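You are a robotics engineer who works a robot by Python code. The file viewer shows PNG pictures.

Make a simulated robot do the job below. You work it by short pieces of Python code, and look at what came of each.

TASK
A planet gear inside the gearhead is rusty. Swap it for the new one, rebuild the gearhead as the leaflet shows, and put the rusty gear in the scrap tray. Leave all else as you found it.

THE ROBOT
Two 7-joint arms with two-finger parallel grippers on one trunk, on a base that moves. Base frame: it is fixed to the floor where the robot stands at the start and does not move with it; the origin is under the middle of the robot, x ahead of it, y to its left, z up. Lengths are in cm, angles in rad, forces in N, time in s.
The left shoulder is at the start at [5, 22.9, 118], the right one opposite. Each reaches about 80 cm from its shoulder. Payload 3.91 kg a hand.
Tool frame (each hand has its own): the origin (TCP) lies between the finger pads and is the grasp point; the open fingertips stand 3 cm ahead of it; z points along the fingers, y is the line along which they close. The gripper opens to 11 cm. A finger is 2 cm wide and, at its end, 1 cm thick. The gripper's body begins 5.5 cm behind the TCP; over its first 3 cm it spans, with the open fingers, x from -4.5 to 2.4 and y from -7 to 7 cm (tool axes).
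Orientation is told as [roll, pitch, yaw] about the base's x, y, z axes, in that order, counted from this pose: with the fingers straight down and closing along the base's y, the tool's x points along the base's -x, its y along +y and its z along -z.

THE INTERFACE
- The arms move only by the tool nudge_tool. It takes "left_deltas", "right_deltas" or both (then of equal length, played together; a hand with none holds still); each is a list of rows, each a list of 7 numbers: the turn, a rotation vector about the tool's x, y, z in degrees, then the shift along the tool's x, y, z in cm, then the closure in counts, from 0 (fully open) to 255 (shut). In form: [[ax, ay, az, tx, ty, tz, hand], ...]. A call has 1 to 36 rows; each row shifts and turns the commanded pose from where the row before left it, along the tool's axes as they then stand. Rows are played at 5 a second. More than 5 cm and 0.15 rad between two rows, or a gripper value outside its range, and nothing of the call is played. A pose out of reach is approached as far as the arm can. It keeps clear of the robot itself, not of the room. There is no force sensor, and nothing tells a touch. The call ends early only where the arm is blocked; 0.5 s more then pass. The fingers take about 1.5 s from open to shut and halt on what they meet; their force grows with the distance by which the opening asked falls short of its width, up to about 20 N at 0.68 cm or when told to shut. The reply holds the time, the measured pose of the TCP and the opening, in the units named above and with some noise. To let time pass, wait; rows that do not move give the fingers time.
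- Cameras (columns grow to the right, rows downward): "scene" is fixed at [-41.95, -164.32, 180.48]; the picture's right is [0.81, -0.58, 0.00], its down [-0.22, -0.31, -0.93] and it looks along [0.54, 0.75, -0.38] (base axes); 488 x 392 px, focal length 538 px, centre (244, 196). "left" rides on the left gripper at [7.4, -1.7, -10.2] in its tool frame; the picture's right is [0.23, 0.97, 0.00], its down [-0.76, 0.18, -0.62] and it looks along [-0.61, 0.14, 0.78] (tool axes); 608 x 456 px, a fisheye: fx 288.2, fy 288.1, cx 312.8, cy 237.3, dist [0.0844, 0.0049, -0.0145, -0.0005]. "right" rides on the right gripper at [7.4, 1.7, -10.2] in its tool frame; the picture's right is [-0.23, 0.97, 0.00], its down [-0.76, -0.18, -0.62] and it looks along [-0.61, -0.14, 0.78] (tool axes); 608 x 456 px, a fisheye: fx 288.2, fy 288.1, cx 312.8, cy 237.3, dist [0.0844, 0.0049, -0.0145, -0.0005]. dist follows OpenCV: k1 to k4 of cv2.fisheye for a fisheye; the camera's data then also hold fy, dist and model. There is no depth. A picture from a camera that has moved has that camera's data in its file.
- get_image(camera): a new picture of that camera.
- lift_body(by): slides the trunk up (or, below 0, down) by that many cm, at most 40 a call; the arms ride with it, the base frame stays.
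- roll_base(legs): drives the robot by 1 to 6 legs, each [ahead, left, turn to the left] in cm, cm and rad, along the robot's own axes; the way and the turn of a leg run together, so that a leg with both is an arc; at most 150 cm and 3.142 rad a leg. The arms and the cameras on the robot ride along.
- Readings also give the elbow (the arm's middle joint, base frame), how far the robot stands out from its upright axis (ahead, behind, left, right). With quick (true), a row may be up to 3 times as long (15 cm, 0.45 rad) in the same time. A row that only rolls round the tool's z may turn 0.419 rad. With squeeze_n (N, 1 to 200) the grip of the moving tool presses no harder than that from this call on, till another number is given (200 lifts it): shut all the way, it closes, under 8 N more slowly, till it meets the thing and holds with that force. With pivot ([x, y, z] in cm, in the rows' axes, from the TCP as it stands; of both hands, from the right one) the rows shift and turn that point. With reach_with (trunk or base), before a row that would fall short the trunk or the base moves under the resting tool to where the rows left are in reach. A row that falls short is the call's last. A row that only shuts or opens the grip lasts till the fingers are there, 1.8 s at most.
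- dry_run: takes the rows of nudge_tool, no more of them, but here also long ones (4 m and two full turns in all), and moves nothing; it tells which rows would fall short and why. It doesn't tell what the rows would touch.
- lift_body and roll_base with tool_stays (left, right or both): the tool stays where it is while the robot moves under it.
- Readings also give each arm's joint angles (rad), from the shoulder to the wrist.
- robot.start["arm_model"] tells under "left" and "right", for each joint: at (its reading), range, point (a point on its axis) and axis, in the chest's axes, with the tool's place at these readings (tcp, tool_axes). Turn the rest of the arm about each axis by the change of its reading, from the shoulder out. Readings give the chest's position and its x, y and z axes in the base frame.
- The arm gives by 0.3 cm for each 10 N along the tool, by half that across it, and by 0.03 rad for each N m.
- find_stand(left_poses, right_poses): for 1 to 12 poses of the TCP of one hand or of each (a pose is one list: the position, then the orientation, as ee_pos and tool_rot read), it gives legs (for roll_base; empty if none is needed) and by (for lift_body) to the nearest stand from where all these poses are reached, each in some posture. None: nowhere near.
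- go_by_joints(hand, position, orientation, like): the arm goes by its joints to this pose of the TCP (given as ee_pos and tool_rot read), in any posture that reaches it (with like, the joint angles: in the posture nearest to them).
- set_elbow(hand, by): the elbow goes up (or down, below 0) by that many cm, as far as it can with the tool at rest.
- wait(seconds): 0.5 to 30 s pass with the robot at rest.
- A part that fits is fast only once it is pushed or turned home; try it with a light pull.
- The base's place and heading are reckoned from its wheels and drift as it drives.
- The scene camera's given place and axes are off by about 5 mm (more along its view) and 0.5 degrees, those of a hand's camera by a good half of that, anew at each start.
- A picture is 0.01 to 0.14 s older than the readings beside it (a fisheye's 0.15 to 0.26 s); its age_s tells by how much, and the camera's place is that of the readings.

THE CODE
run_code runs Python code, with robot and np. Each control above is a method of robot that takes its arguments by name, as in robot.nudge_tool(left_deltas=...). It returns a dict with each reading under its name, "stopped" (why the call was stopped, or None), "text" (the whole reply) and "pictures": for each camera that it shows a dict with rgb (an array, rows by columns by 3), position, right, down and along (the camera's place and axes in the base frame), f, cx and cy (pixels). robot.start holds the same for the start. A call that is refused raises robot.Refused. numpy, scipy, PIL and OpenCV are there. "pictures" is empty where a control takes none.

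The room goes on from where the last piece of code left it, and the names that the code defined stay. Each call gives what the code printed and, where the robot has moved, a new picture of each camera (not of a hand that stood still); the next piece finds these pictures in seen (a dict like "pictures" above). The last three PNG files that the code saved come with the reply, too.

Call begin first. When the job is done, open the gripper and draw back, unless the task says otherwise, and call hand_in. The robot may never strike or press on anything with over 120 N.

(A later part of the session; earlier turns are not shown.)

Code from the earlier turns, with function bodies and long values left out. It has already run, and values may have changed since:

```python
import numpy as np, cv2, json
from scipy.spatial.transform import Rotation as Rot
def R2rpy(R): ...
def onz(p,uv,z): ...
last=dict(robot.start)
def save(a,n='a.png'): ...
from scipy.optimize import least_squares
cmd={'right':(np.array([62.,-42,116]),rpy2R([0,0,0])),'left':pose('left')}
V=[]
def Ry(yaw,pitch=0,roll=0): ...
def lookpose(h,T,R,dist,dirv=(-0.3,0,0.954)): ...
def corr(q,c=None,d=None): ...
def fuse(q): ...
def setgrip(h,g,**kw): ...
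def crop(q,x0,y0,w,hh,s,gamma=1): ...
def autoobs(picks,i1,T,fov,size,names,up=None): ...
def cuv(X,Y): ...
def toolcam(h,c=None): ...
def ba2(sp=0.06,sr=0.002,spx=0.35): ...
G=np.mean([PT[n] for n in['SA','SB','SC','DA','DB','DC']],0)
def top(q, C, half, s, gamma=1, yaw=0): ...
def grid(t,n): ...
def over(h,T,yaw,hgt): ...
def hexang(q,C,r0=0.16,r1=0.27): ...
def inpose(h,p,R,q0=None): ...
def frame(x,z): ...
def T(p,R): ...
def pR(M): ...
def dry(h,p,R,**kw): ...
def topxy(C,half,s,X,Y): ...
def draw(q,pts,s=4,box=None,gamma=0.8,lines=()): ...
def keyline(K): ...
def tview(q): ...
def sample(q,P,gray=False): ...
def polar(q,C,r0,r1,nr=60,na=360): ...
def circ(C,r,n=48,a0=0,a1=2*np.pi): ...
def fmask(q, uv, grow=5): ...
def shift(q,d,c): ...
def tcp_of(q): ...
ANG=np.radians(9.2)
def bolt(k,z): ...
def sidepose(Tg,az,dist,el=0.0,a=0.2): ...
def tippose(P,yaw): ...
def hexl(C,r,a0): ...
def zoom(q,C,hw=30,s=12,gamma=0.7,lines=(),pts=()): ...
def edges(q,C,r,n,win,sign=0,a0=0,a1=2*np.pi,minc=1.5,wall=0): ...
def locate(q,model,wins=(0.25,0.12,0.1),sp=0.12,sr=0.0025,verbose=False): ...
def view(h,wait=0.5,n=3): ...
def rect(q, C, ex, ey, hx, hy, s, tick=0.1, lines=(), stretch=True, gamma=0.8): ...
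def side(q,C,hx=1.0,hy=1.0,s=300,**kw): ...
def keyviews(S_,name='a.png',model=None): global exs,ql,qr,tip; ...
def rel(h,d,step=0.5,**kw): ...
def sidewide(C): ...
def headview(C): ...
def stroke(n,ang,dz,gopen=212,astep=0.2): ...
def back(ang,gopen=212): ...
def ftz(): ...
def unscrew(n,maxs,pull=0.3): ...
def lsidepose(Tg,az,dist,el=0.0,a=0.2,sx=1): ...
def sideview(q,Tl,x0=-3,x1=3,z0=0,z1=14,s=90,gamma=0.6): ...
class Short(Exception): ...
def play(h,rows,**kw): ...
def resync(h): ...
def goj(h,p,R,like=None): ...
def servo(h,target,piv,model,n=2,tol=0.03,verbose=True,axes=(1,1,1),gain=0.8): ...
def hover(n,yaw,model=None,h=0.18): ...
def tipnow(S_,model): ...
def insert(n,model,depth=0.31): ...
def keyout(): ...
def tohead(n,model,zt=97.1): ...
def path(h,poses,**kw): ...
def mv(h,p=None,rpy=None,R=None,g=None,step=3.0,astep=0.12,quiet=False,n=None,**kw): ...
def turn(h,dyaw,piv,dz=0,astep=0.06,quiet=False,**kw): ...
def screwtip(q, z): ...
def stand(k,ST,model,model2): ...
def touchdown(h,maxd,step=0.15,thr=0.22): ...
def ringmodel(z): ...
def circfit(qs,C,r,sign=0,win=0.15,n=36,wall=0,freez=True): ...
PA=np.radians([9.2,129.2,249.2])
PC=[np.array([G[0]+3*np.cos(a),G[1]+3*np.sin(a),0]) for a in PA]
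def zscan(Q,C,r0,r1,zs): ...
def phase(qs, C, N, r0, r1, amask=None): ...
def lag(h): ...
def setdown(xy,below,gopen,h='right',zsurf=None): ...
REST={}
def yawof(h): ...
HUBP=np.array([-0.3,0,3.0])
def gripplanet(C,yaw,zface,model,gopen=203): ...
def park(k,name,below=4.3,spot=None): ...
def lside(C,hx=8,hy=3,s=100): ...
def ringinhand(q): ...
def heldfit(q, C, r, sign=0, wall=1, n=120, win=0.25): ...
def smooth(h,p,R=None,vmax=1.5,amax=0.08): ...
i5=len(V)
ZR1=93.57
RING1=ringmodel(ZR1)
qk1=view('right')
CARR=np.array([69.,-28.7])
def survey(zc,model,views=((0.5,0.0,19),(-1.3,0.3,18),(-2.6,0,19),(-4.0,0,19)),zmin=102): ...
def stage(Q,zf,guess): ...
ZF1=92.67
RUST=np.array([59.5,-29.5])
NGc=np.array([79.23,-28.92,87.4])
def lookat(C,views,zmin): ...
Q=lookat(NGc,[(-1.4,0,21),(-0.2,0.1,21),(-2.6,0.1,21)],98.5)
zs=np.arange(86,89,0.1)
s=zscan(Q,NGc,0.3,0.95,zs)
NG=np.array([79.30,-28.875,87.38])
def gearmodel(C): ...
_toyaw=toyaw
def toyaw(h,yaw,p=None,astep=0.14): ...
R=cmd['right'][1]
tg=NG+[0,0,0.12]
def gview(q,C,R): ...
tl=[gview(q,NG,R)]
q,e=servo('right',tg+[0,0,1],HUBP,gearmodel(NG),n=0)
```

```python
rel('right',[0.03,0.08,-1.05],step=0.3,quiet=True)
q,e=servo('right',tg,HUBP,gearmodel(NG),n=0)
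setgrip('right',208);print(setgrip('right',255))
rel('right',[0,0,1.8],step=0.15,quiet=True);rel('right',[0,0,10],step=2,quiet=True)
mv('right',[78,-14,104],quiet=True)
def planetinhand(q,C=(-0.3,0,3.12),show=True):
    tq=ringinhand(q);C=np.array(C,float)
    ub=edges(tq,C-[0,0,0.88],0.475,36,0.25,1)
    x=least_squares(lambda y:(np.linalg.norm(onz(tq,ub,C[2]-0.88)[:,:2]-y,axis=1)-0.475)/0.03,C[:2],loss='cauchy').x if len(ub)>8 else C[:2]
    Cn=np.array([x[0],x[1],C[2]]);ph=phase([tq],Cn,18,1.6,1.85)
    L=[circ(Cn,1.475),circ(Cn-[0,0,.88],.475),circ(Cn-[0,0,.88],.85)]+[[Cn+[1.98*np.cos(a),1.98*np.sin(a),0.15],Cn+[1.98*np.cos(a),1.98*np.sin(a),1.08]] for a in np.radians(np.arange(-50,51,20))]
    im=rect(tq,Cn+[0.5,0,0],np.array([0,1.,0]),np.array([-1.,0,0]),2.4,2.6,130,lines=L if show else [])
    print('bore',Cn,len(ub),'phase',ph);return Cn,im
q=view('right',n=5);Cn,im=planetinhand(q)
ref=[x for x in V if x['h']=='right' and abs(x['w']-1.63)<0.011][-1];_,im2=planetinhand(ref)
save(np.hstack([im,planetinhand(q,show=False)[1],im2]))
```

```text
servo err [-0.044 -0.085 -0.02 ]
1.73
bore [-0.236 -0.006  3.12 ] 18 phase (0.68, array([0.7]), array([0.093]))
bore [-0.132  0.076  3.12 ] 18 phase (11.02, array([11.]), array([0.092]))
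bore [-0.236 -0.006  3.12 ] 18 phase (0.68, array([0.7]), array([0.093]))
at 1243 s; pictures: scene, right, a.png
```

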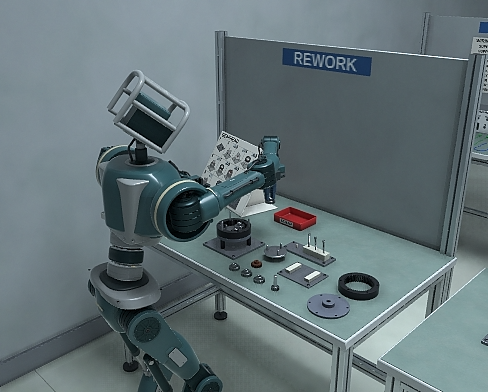

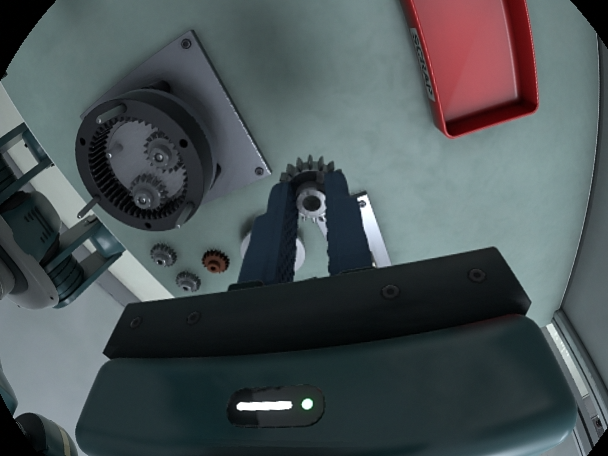

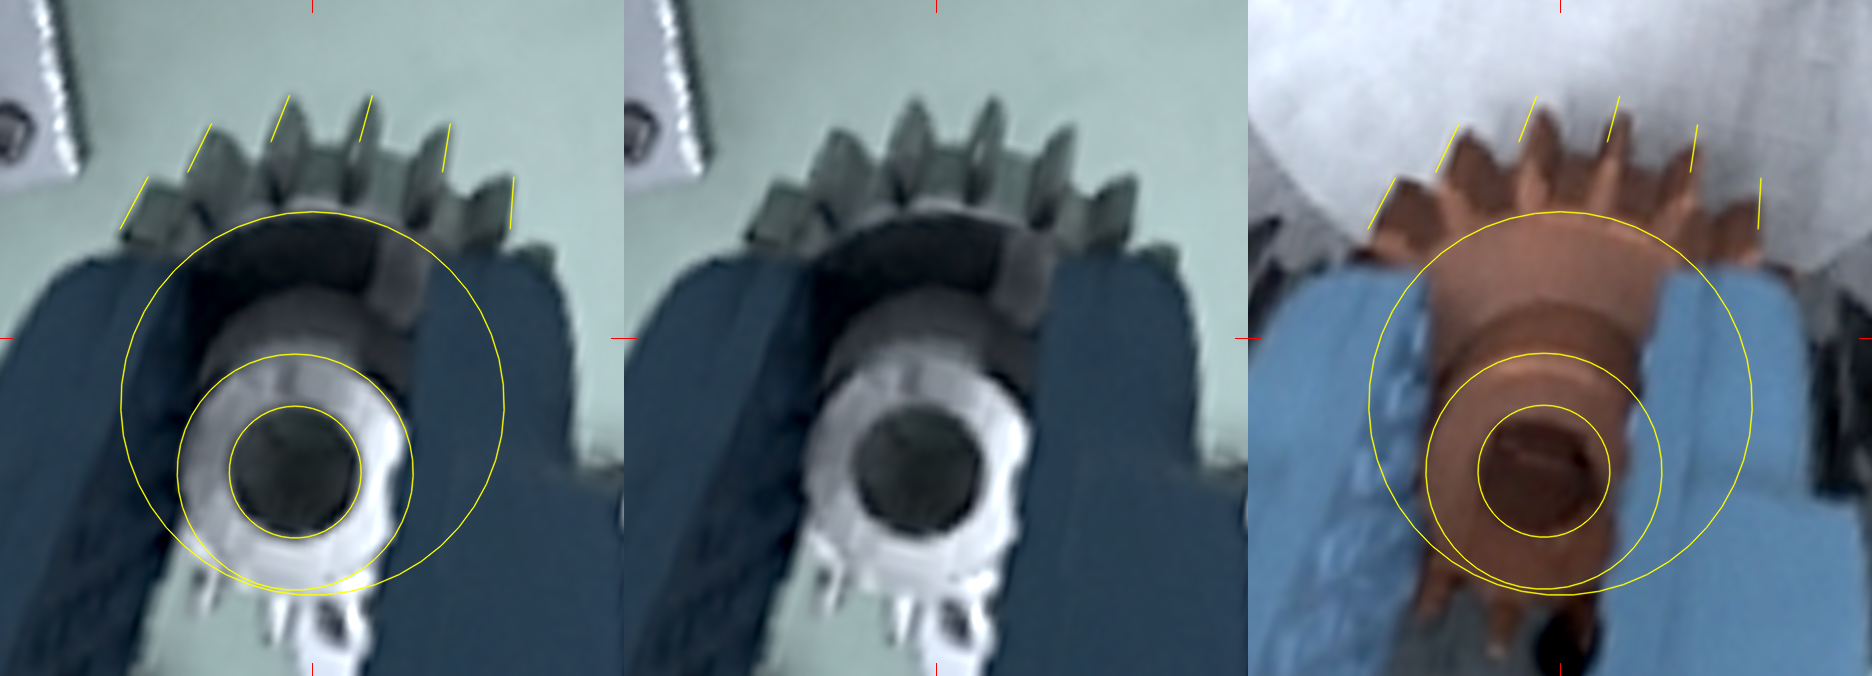

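```python
PH=np.array([-0.236,-0.006,3.12])
mv('right',[70,-14,106],quiet=True)
toyaw('right',PA[1],[G[0]-4.5*np.cos(-0.89),G[1]-4.5*np.sin(-0.89),105])
def pins(Q,zf,guess,tips=True):
    out=[]
    for C in guess:
        x=np.array([C[0],C[1],zf+0.70])
        pin,m=circfit(Q,x,0.22,-1,0.14,freez=False)
        a=np.arctan2(pin[1]-G[1],pin[0]-G[0]);print('pin',pin,'angle %.2f'%np.degrees(a),'r %.3f'%np.hypot(*(pin[:2]-G[:2])),round(m,3));out.append(pin[:3])
    return out
q=locate(view('right'),RING1,verbose=True)
Q=[q]
rel('right',[-2.2,2.7,-1],step=2,quiet=True);Q.append(locate(view('right'),RING1,verbose=True))
P1=pins(Q,ZF1,PC)
save(np.hstack([rect(q,[G[0],G[1],ZF1+0.7],np.array([0,-1.,0]),np.array([-1.,0,0]),6,6,70,lines=[circ(p,0.22) for p in P1]) for q in Q]))
```

```text
locate [-0.023  0.031  0.01 ] [0.414 0.496 0.301] [91, 20, 17, 17] med 0.26
locate [-0.093 -0.04  -0.066] [-0.22   0.356  0.772] [74, 20, 20, 0] med 0.24
pin [ 65.295 -11.432  93.37    0.223] angle 8.40 r 2.978 0.009
pin [60.465 -9.588 93.37   0.222] angle 129.56 r 2.956 0.01
pin [ 61.29  -14.696  93.37    0.218] angle -110.51 r 3.020 0.009
at 1250 s; pictures: scene, right, a.png
```

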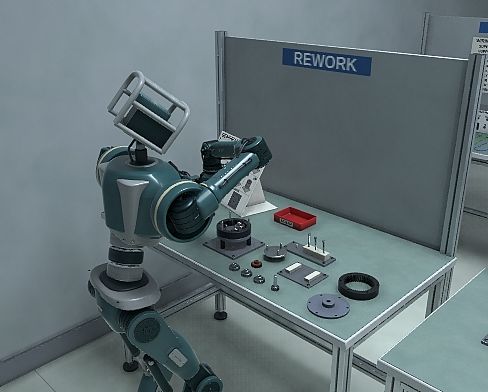

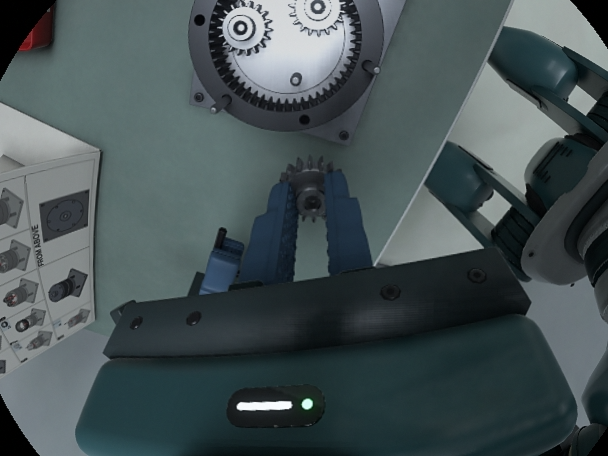

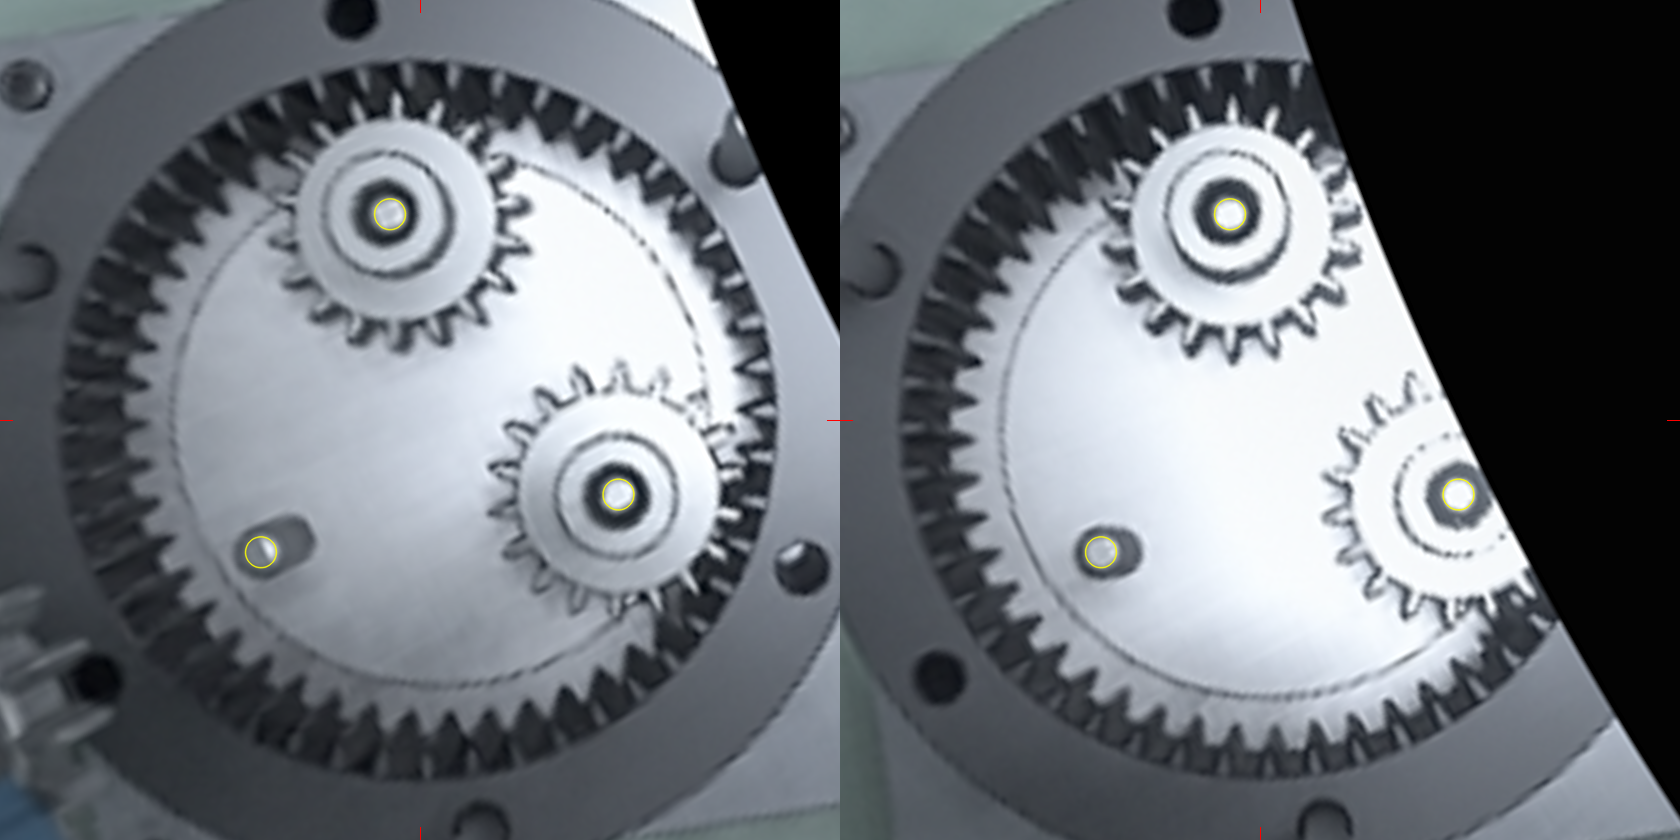

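```python
def seatplanet(P,zf,PH,model,yaw):
    tg=np.array([P[0],P[1],zf]);R=Ry(yaw)
    mv('right',tg+[0,0,7]-R@PH,R=R,quiet=True,step=2)
    mv('right',tg+[0,0,3.2]-R@PH,quiet=True,step=1)
    servo('right',tg+[0,0,3.2],PH,model,n=1,tol=0.04)
    rel('right',[0,0,-0.85],step=0.3,quiet=True)
    q,e=servo('right',tg+[0,0,2.35],PH,model,n=3,tol=0.035)
    print('yaw seen %.2f'%np.degrees(R2rpy(tcp_of(q)[1])[2]))
    tl=[crop(q,255,130,110,120,3.4,0.7)];h=2.35+e[2]
    for nxt in(1.9,1.5,1.0,0.5,0.08):
        e0=e.copy();rel('right',[-0.5*e[0],-0.5*e[1],nxt-h],step=0.08,quiet=True)
        q,e=servo('right',tg+[0,0,nxt],PH,model,n=0,verbose=False);h=nxt+e[2];print('aim',nxt,'off',e,'w',last['right_gripper_width'])
        tl.append(crop(q,255,130,110,120,3.4,0.7))
        if e[2]>0.2: print('held up');break
    save(grid(tl,3));return h
h=seatplanet(P1[1],ZF1,PH,RING1,np.radians(129.2))
```

```text
servo err [-0.01   0.05   0.014]
servo err [0.    0.047 0.031]
servo err [ 0.064 -0.047 -0.017]
servo err [-0.02   0.026 -0.049]
servo err [-0.009  0.024  0.08 ]
servo err [-0.001  0.019  0.052]
yaw seen 129.30
aim 1.9 off [ 0.009 -0.037 -0.048] w 1.73
aim 1.5 off [ 0.004 -0.023 -0.024] w 1.73
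aim 1.0 off [ 0.005 -0.001 -0.06 ] w 1.73
aim 0.5 off [0.011 0.001 0.083] w 1.73
aim 0.08 off [ 0.019  0.023 -0.002] w 1.73
at 1267 s; pictures: scene, right, a.png
```

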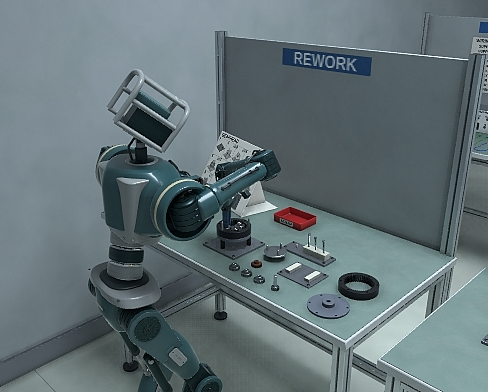

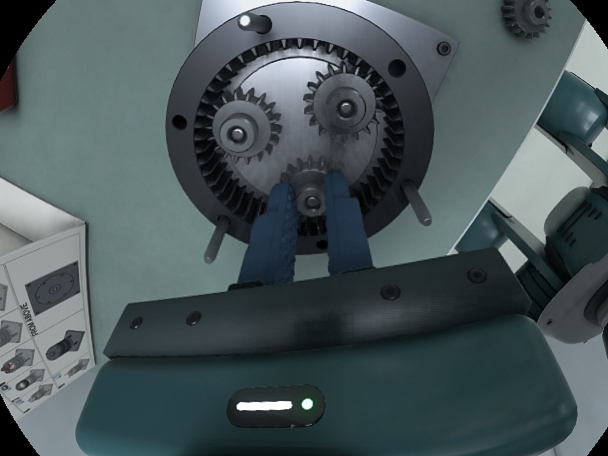

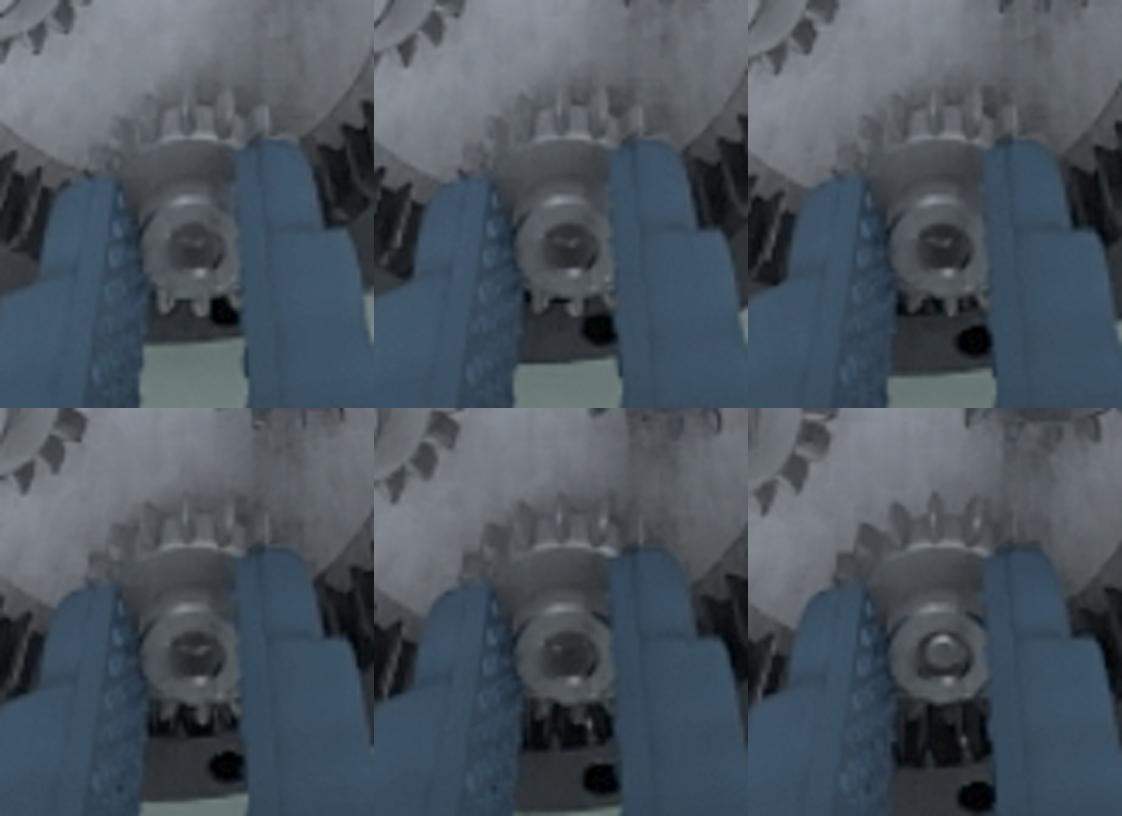

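```python
rel('right',[0,0,-0.12],step=0.06,quiet=True);setgrip('right',203)
rel('right',[0,0,1.5],step=0.3,quiet=True);rel('right',[0,0,6],step=2,quiet=True);setgrip('right',0)
Q=survey(92.7,RING1,views=((-4.0,0,19),(-2.6,0,19),(-1.3,0.3,18),(0.5,0.0,19)))
L1=stage(Q,ZF1,PC)
save(grid([top(q,[G[0],G[1],ZF1],6,60,0.6) for q in Q],2),'b.png')
```

```text
gear [ 65.292 -11.407  92.681   1.478] pin [ 65.302 -11.429  93.408   0.225] angle 8.43 r 2.986 phase (19.12, array([ 3.3, 15.4, 19.3, 18.7]), array([0.071, 0.048, 0.226, 0.269]))
gear [60.452 -9.55  92.719  1.475] pin [60.451 -9.582 93.433  0.254] angle 129.71 r 2.970 phase (0.34, array([ 1.1,  1.4, 18.8, 19.9]), array([0.078, 0.08 , 0.065, 0.103]))
gear [ 61.269 -14.684  92.683   1.474] pin [ 61.288 -14.707  93.396   0.214] angle -110.48 r 3.031 phase (19.32, array([18.4, 19. , 10.2,  0.4]), array([0.11 , 0.239, 0.032, 0.181]))
at 1284 s; pictures: scene, right, b.png
```

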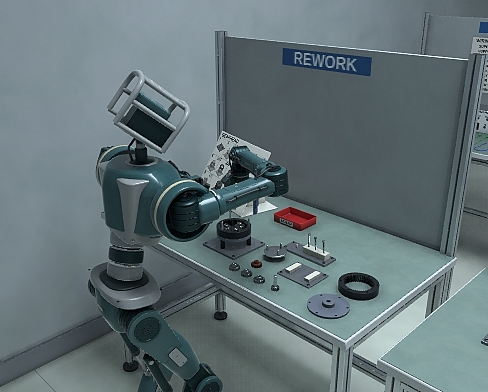

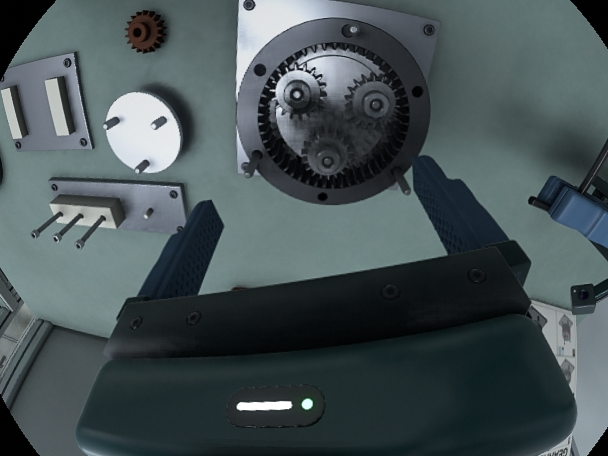

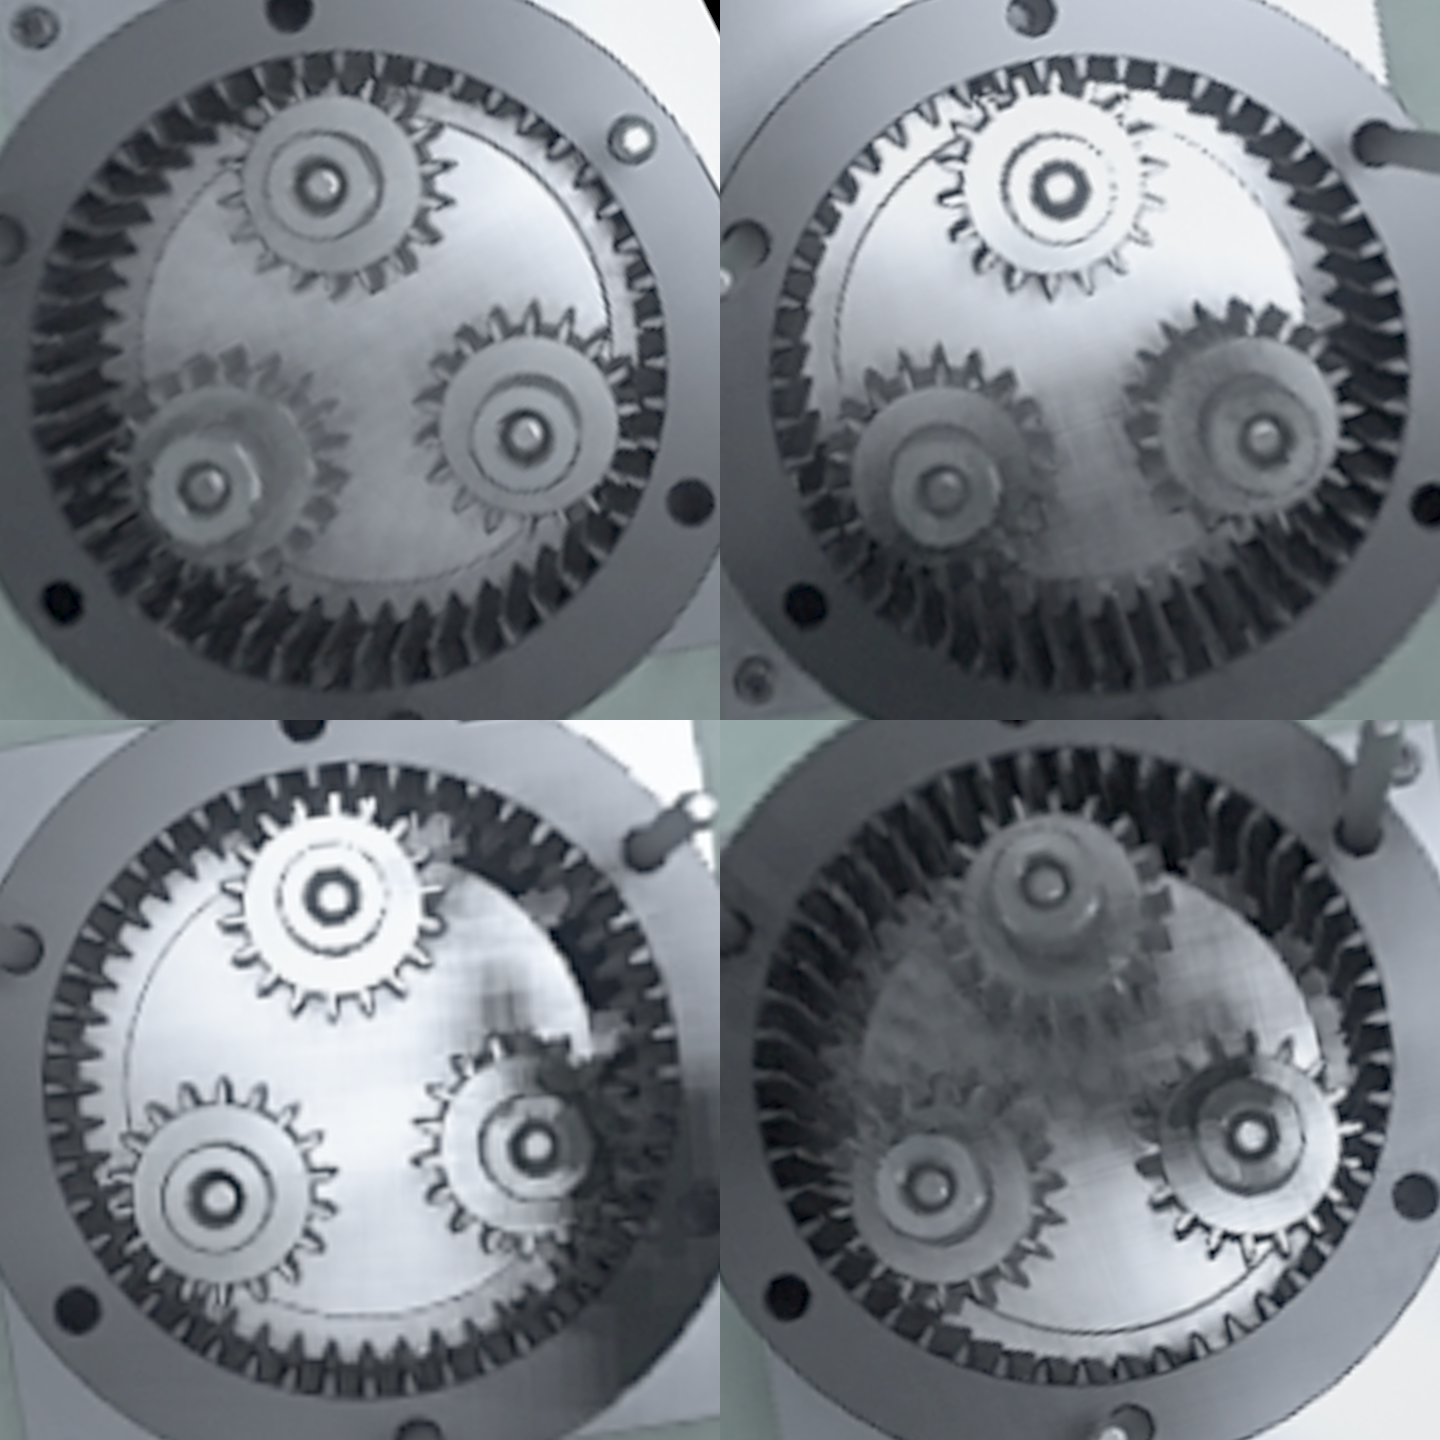

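```python
setgrip('right',42)
p,R=REST['carrier'];mv('right',[*p[:2],104],R=R,quiet=True)
mv('right',p+[0,0,4],step=2,quiet=True)
qa=view('right');rel('right',[0,0,-2.5],step=1,quiet=True);qb=view('right')
x,m=circfit([qa,qb],np.array([*CARR,87.85]),4.15,0,0.3,120,freez=False);print(x,m)
CM=[(x[:3],x[3],120,0,0.03,1)]
xs,_=heldfit(qb,[0,0,4.2],4.15,wall=1);print('in tool frame',xs,heldfit(qk1,[0,0,2.5],4.15,wall=1))
def carrierview(q,z):
    tq=ringinhand(q);C,_=heldfit(q,[0,0,z],4.15,wall=1)
    L=[circ(C,4.15,90)]+[circ(C+[3*np.cos(a),3*np.sin(a),-1.87],0.22) for a in np.radians([60,180,300])]
    return rect(tq,C-[0,0,1.87],np.array([0,1.,0]),np.array([-1.,0,0]),4.6,4.8,100,lines=L)
save(np.hstack([carrierview(qk1,2.5),carrierview(qb,4.0)]))
```

```text
[ 68.929 -28.69   87.85    4.11 ] 0.03274239188624861
in tool frame [0.024 0.006 3.957] (array([ 0.008, -0.002,  2.57 ]), 55)
at 1290 s; pictures: scene, right, a.png
```

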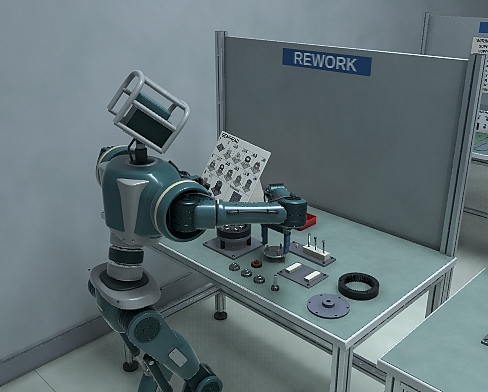

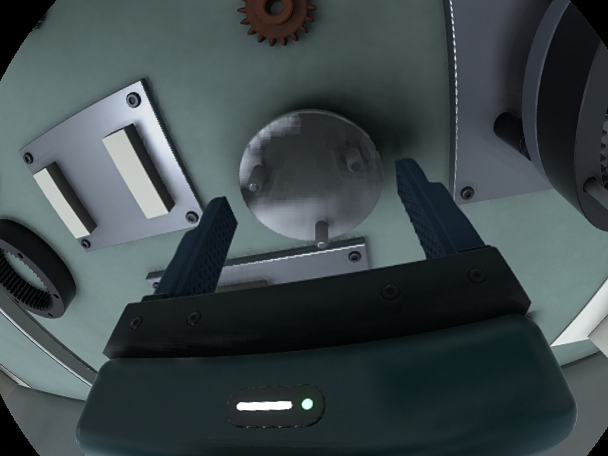

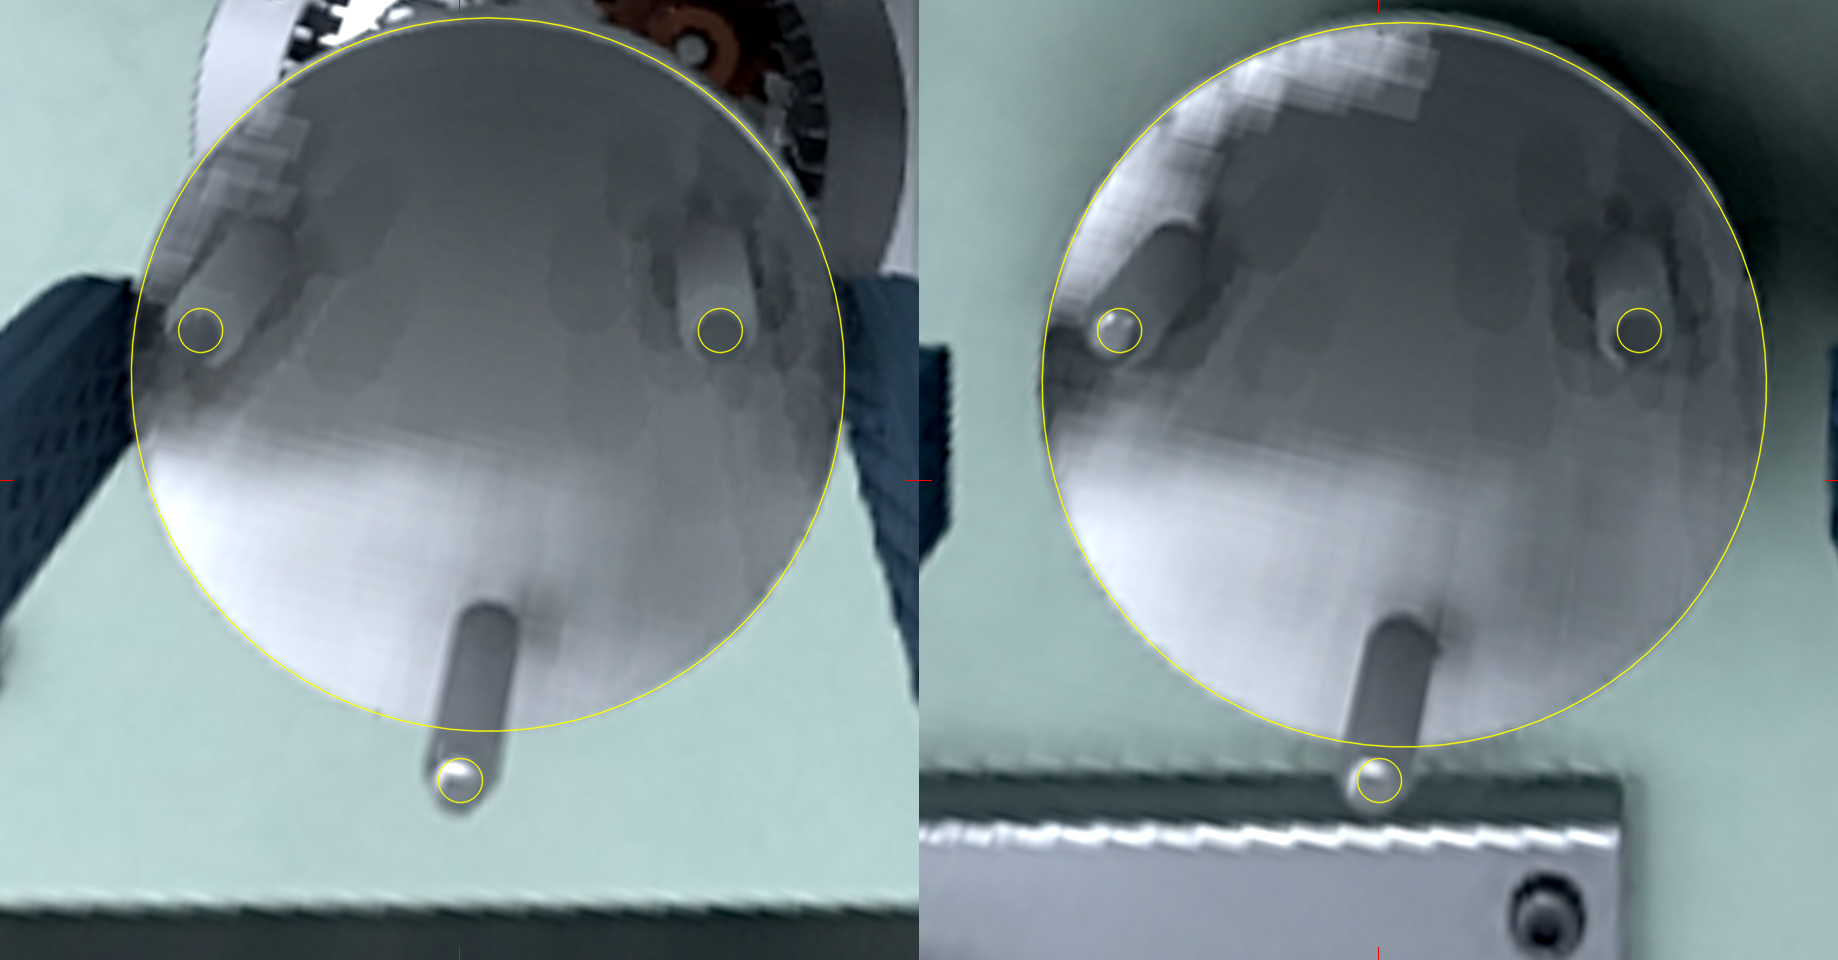

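```python
rel('right',[-0.02,0,-1.42],step=0.3,quiet=True);q=view('right');print(heldfit(q,[0,0,2.55],4.15))
setgrip('right',58);print(setgrip('right',255))
smooth('right',cmd['right'][0]+[0,0,1.5],vmax=0.3);smooth('right',[*cmd['right'][0][:2],104],vmax=2)
q=view('right');CH,_=heldfit(q,[0,0,2.55],4.15);print(CH)
a=carrierview(q,2.55)
smooth('right',[*G[:2],104],Ry(ANG),vmax=2)
b=lside([G[0],G[1],100],5,3.5,100)
save(a,'a.png');save(b,'b.png')
```

```text
(array([-0.025, -0.006,  2.506]), 69)
8.36
[-0.011  0.025  2.491]
at 1303 s; pictures: scene, right, a.png, b.png
```

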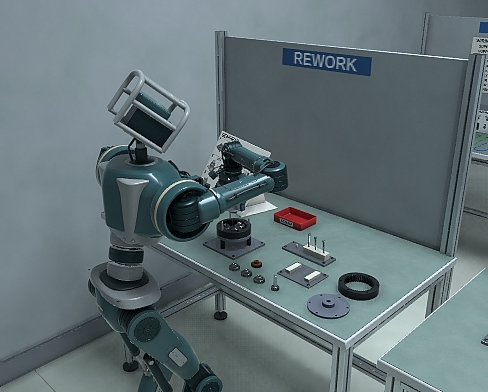

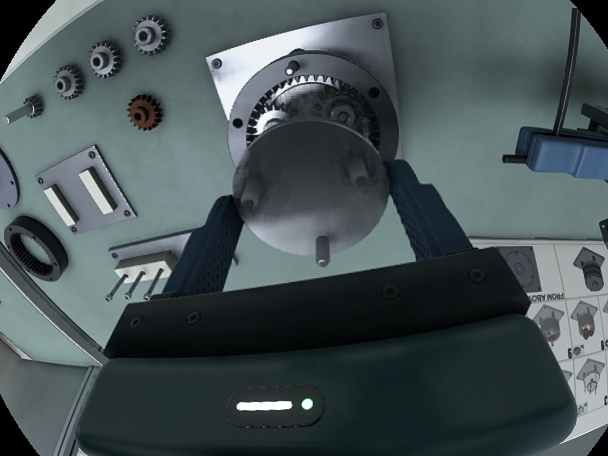

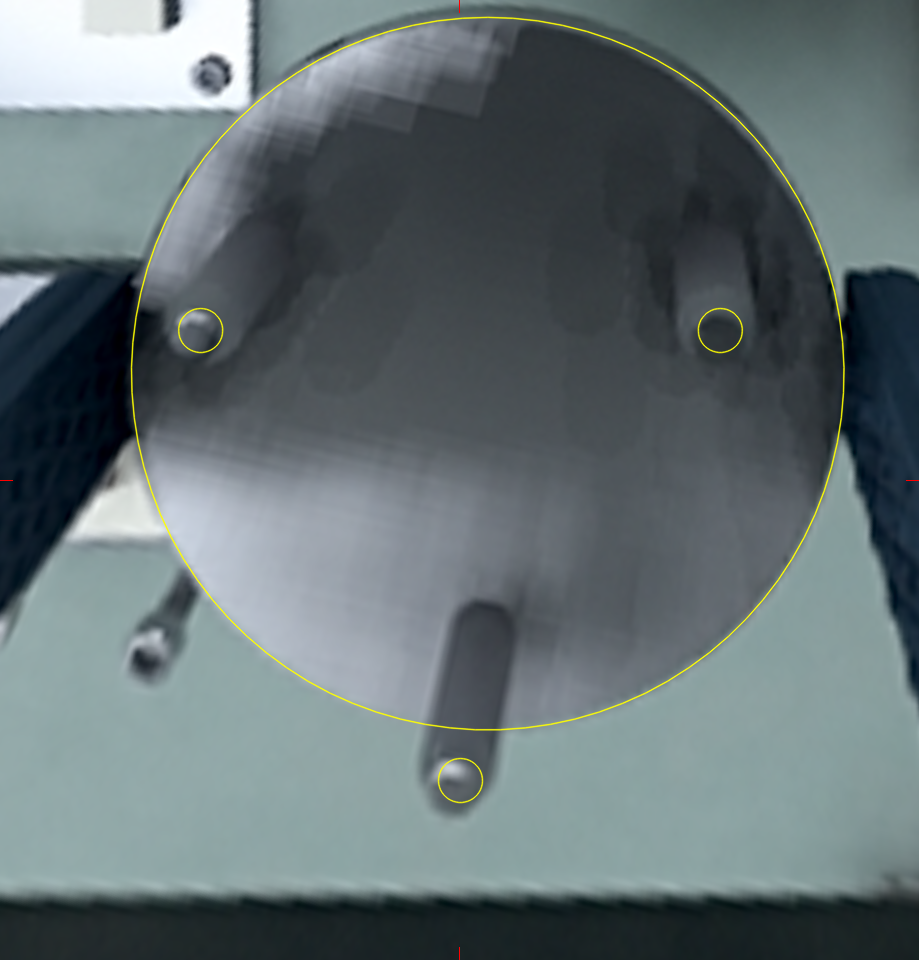

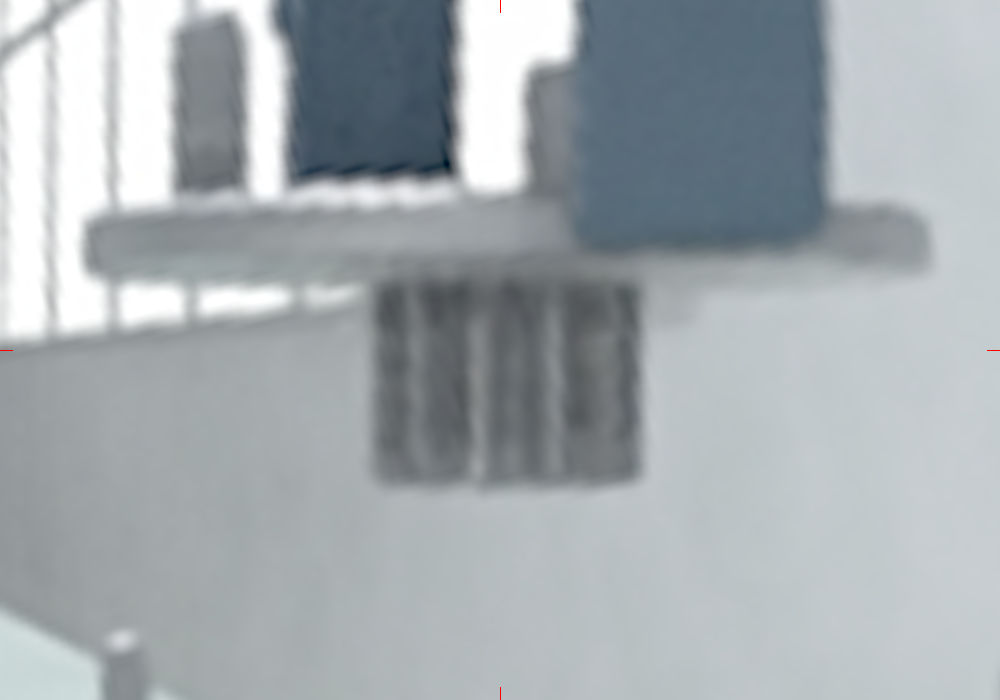

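```python
CH=np.array([-0.01,0.01,2.5]);tg=np.array([62.345,-11.885,94.2])
mv('right',tg+[0,0,3]-cmd['right'][1]@CH,step=0.8,quiet=True)
servo('right',tg+[0,0,3],CH,RING1,n=1,tol=0.04)
rel('right',[0,0,-1.5],step=0.3,quiet=True)
q,e=servo('right',tg+[0,0,1.5],CH,RING1,n=3,tol=0.035);print('yaw seen %.2f'%np.degrees(R2rpy(tcp_of(q)[1])[2]))
h=1.5+e[2];tl=[]
for nxt in(1.15,0.8,0.4,0.05):
    rel('right',[-0.5*e[0],-0.5*e[1],nxt-h],step=0.08,quiet=True)
    q,e=servo('right',tg+[0,0,nxt],CH,RING1,n=0,verbose=False);h=nxt+e[2];print('aim',nxt,'off',e,'w',last['right_gripper_width'],heldfit(q,[0,0,2.5],4.15)[0])
    tl.append(lside([G[0],G[1],94.2],7,2.0,65))
    if e[2]>0.2: print('held up');break
save(grid(tl,2))
```

```text
servo err [ 0.017 -0.072  0.012]
servo err [-0.008  0.07  -0.014]
servo err [ 0.074  0.075 -0.046]
servo err [-0.015  0.036  0.042]
servo err [-0.027  0.045  0.033]
servo err [ 0.067 -0.008  0.015]
yaw seen 9.35
aim 1.15 off [ 0.015  0.055 -0.004] w 8.36 [0.092 0.03  2.373]
aim 0.8 off [ 0.136  0.011 -0.011] w 8.36 [0.079 0.031 2.387]
aim 0.4 off [0.029 0.02  0.014] w 8.36 [0.088 0.03  2.38 ]
aim 0.05 off [-0.056 -0.12  -0.014] w 8.36 [0.128 0.034 2.328]
at 1318 s; pictures: scene, right, a.png
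```

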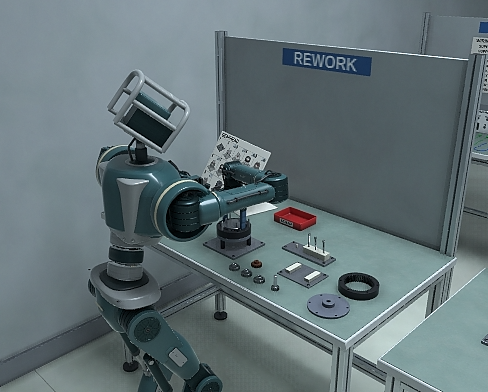

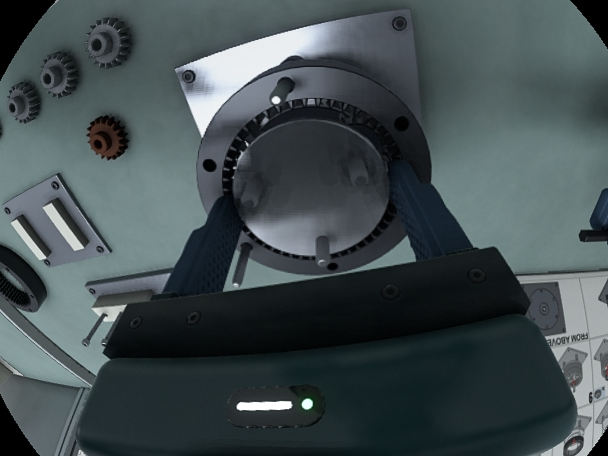

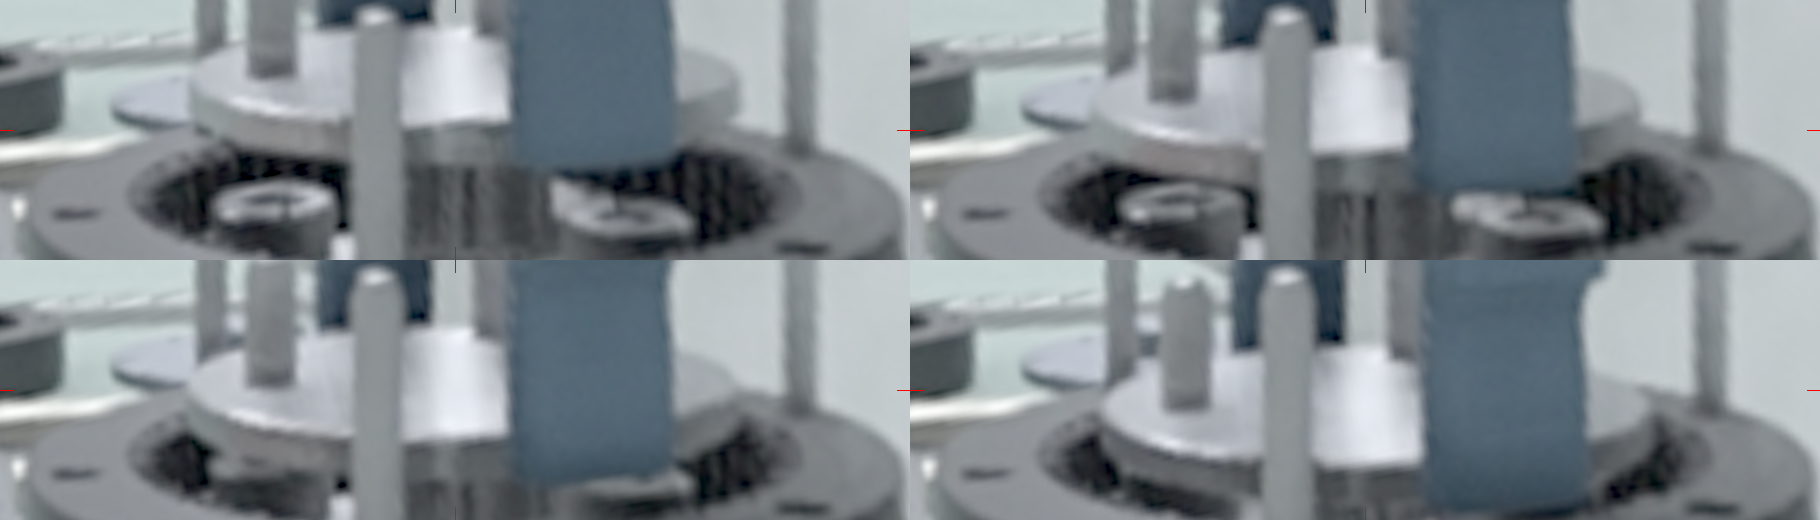

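```python
rel('right',[0.02,0.05,-0.06],quiet=True);setgrip('right',45)
rel('right',[0,0,4],step=0.5,quiet=True);rel('right',[0,0,3],step=2,quiet=True)
b=lside([G[0],G[1],96.5],8,5,90);save(b,'a.png')
setgrip('right',0)
Q=survey(94,RING1,views=((0.5,0.0,19),(-1.3,0.3,18),(-1.3,-0.15,20),(-3.0,0,19)))
Qold=[locate(corr(q),RING1) for q in V[i5:i5+4]]
for nm,QQ in(('before',Qold),('now',Q)):
    print(nm);[print('  ',circfit(QQ,PC[k]+[0,0,96.05],0.22,-1,0.15)) for k in range(3)];print('  disc',circfit(QQ,np.array([G[0],G[1],94.2]),4.12,-1,0.15,120,1))
save(grid([top(q,[G[0],G[1],ZR1],7,46,0.6) for q in Q],2),'b.png')
```

```text
before
   (array([ 65.285, -11.413,  95.974,   0.217]), np.float64(0.011490321394846154))
   (array([60.449, -9.568, 96.025,  0.206]), np.float64(0.01662978659309472))
   (array([ 61.271, -14.685,  96.037,   0.214]), np.float64(0.014188780447521615))
  disc (array([ 62.322, -11.863,  94.215,   4.125]), np.float64(0.013801287567170029))
now
   (array([ 65.231, -11.477,  95.999,   0.209]), np.float64(0.015099115456624679))
   (array([60.378, -9.624, 96.017,  0.224]), np.float64(0.013214567620477763))
   (array([ 61.213, -14.741,  96.039,   0.207]), np.float64(0.013558822579974261))
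  disc (array([ 62.257, -11.919,  94.215,   4.127]), np.float64(0.01345358578372835))
at 1334 s; pictures: scene, right, a.png, b.png
```

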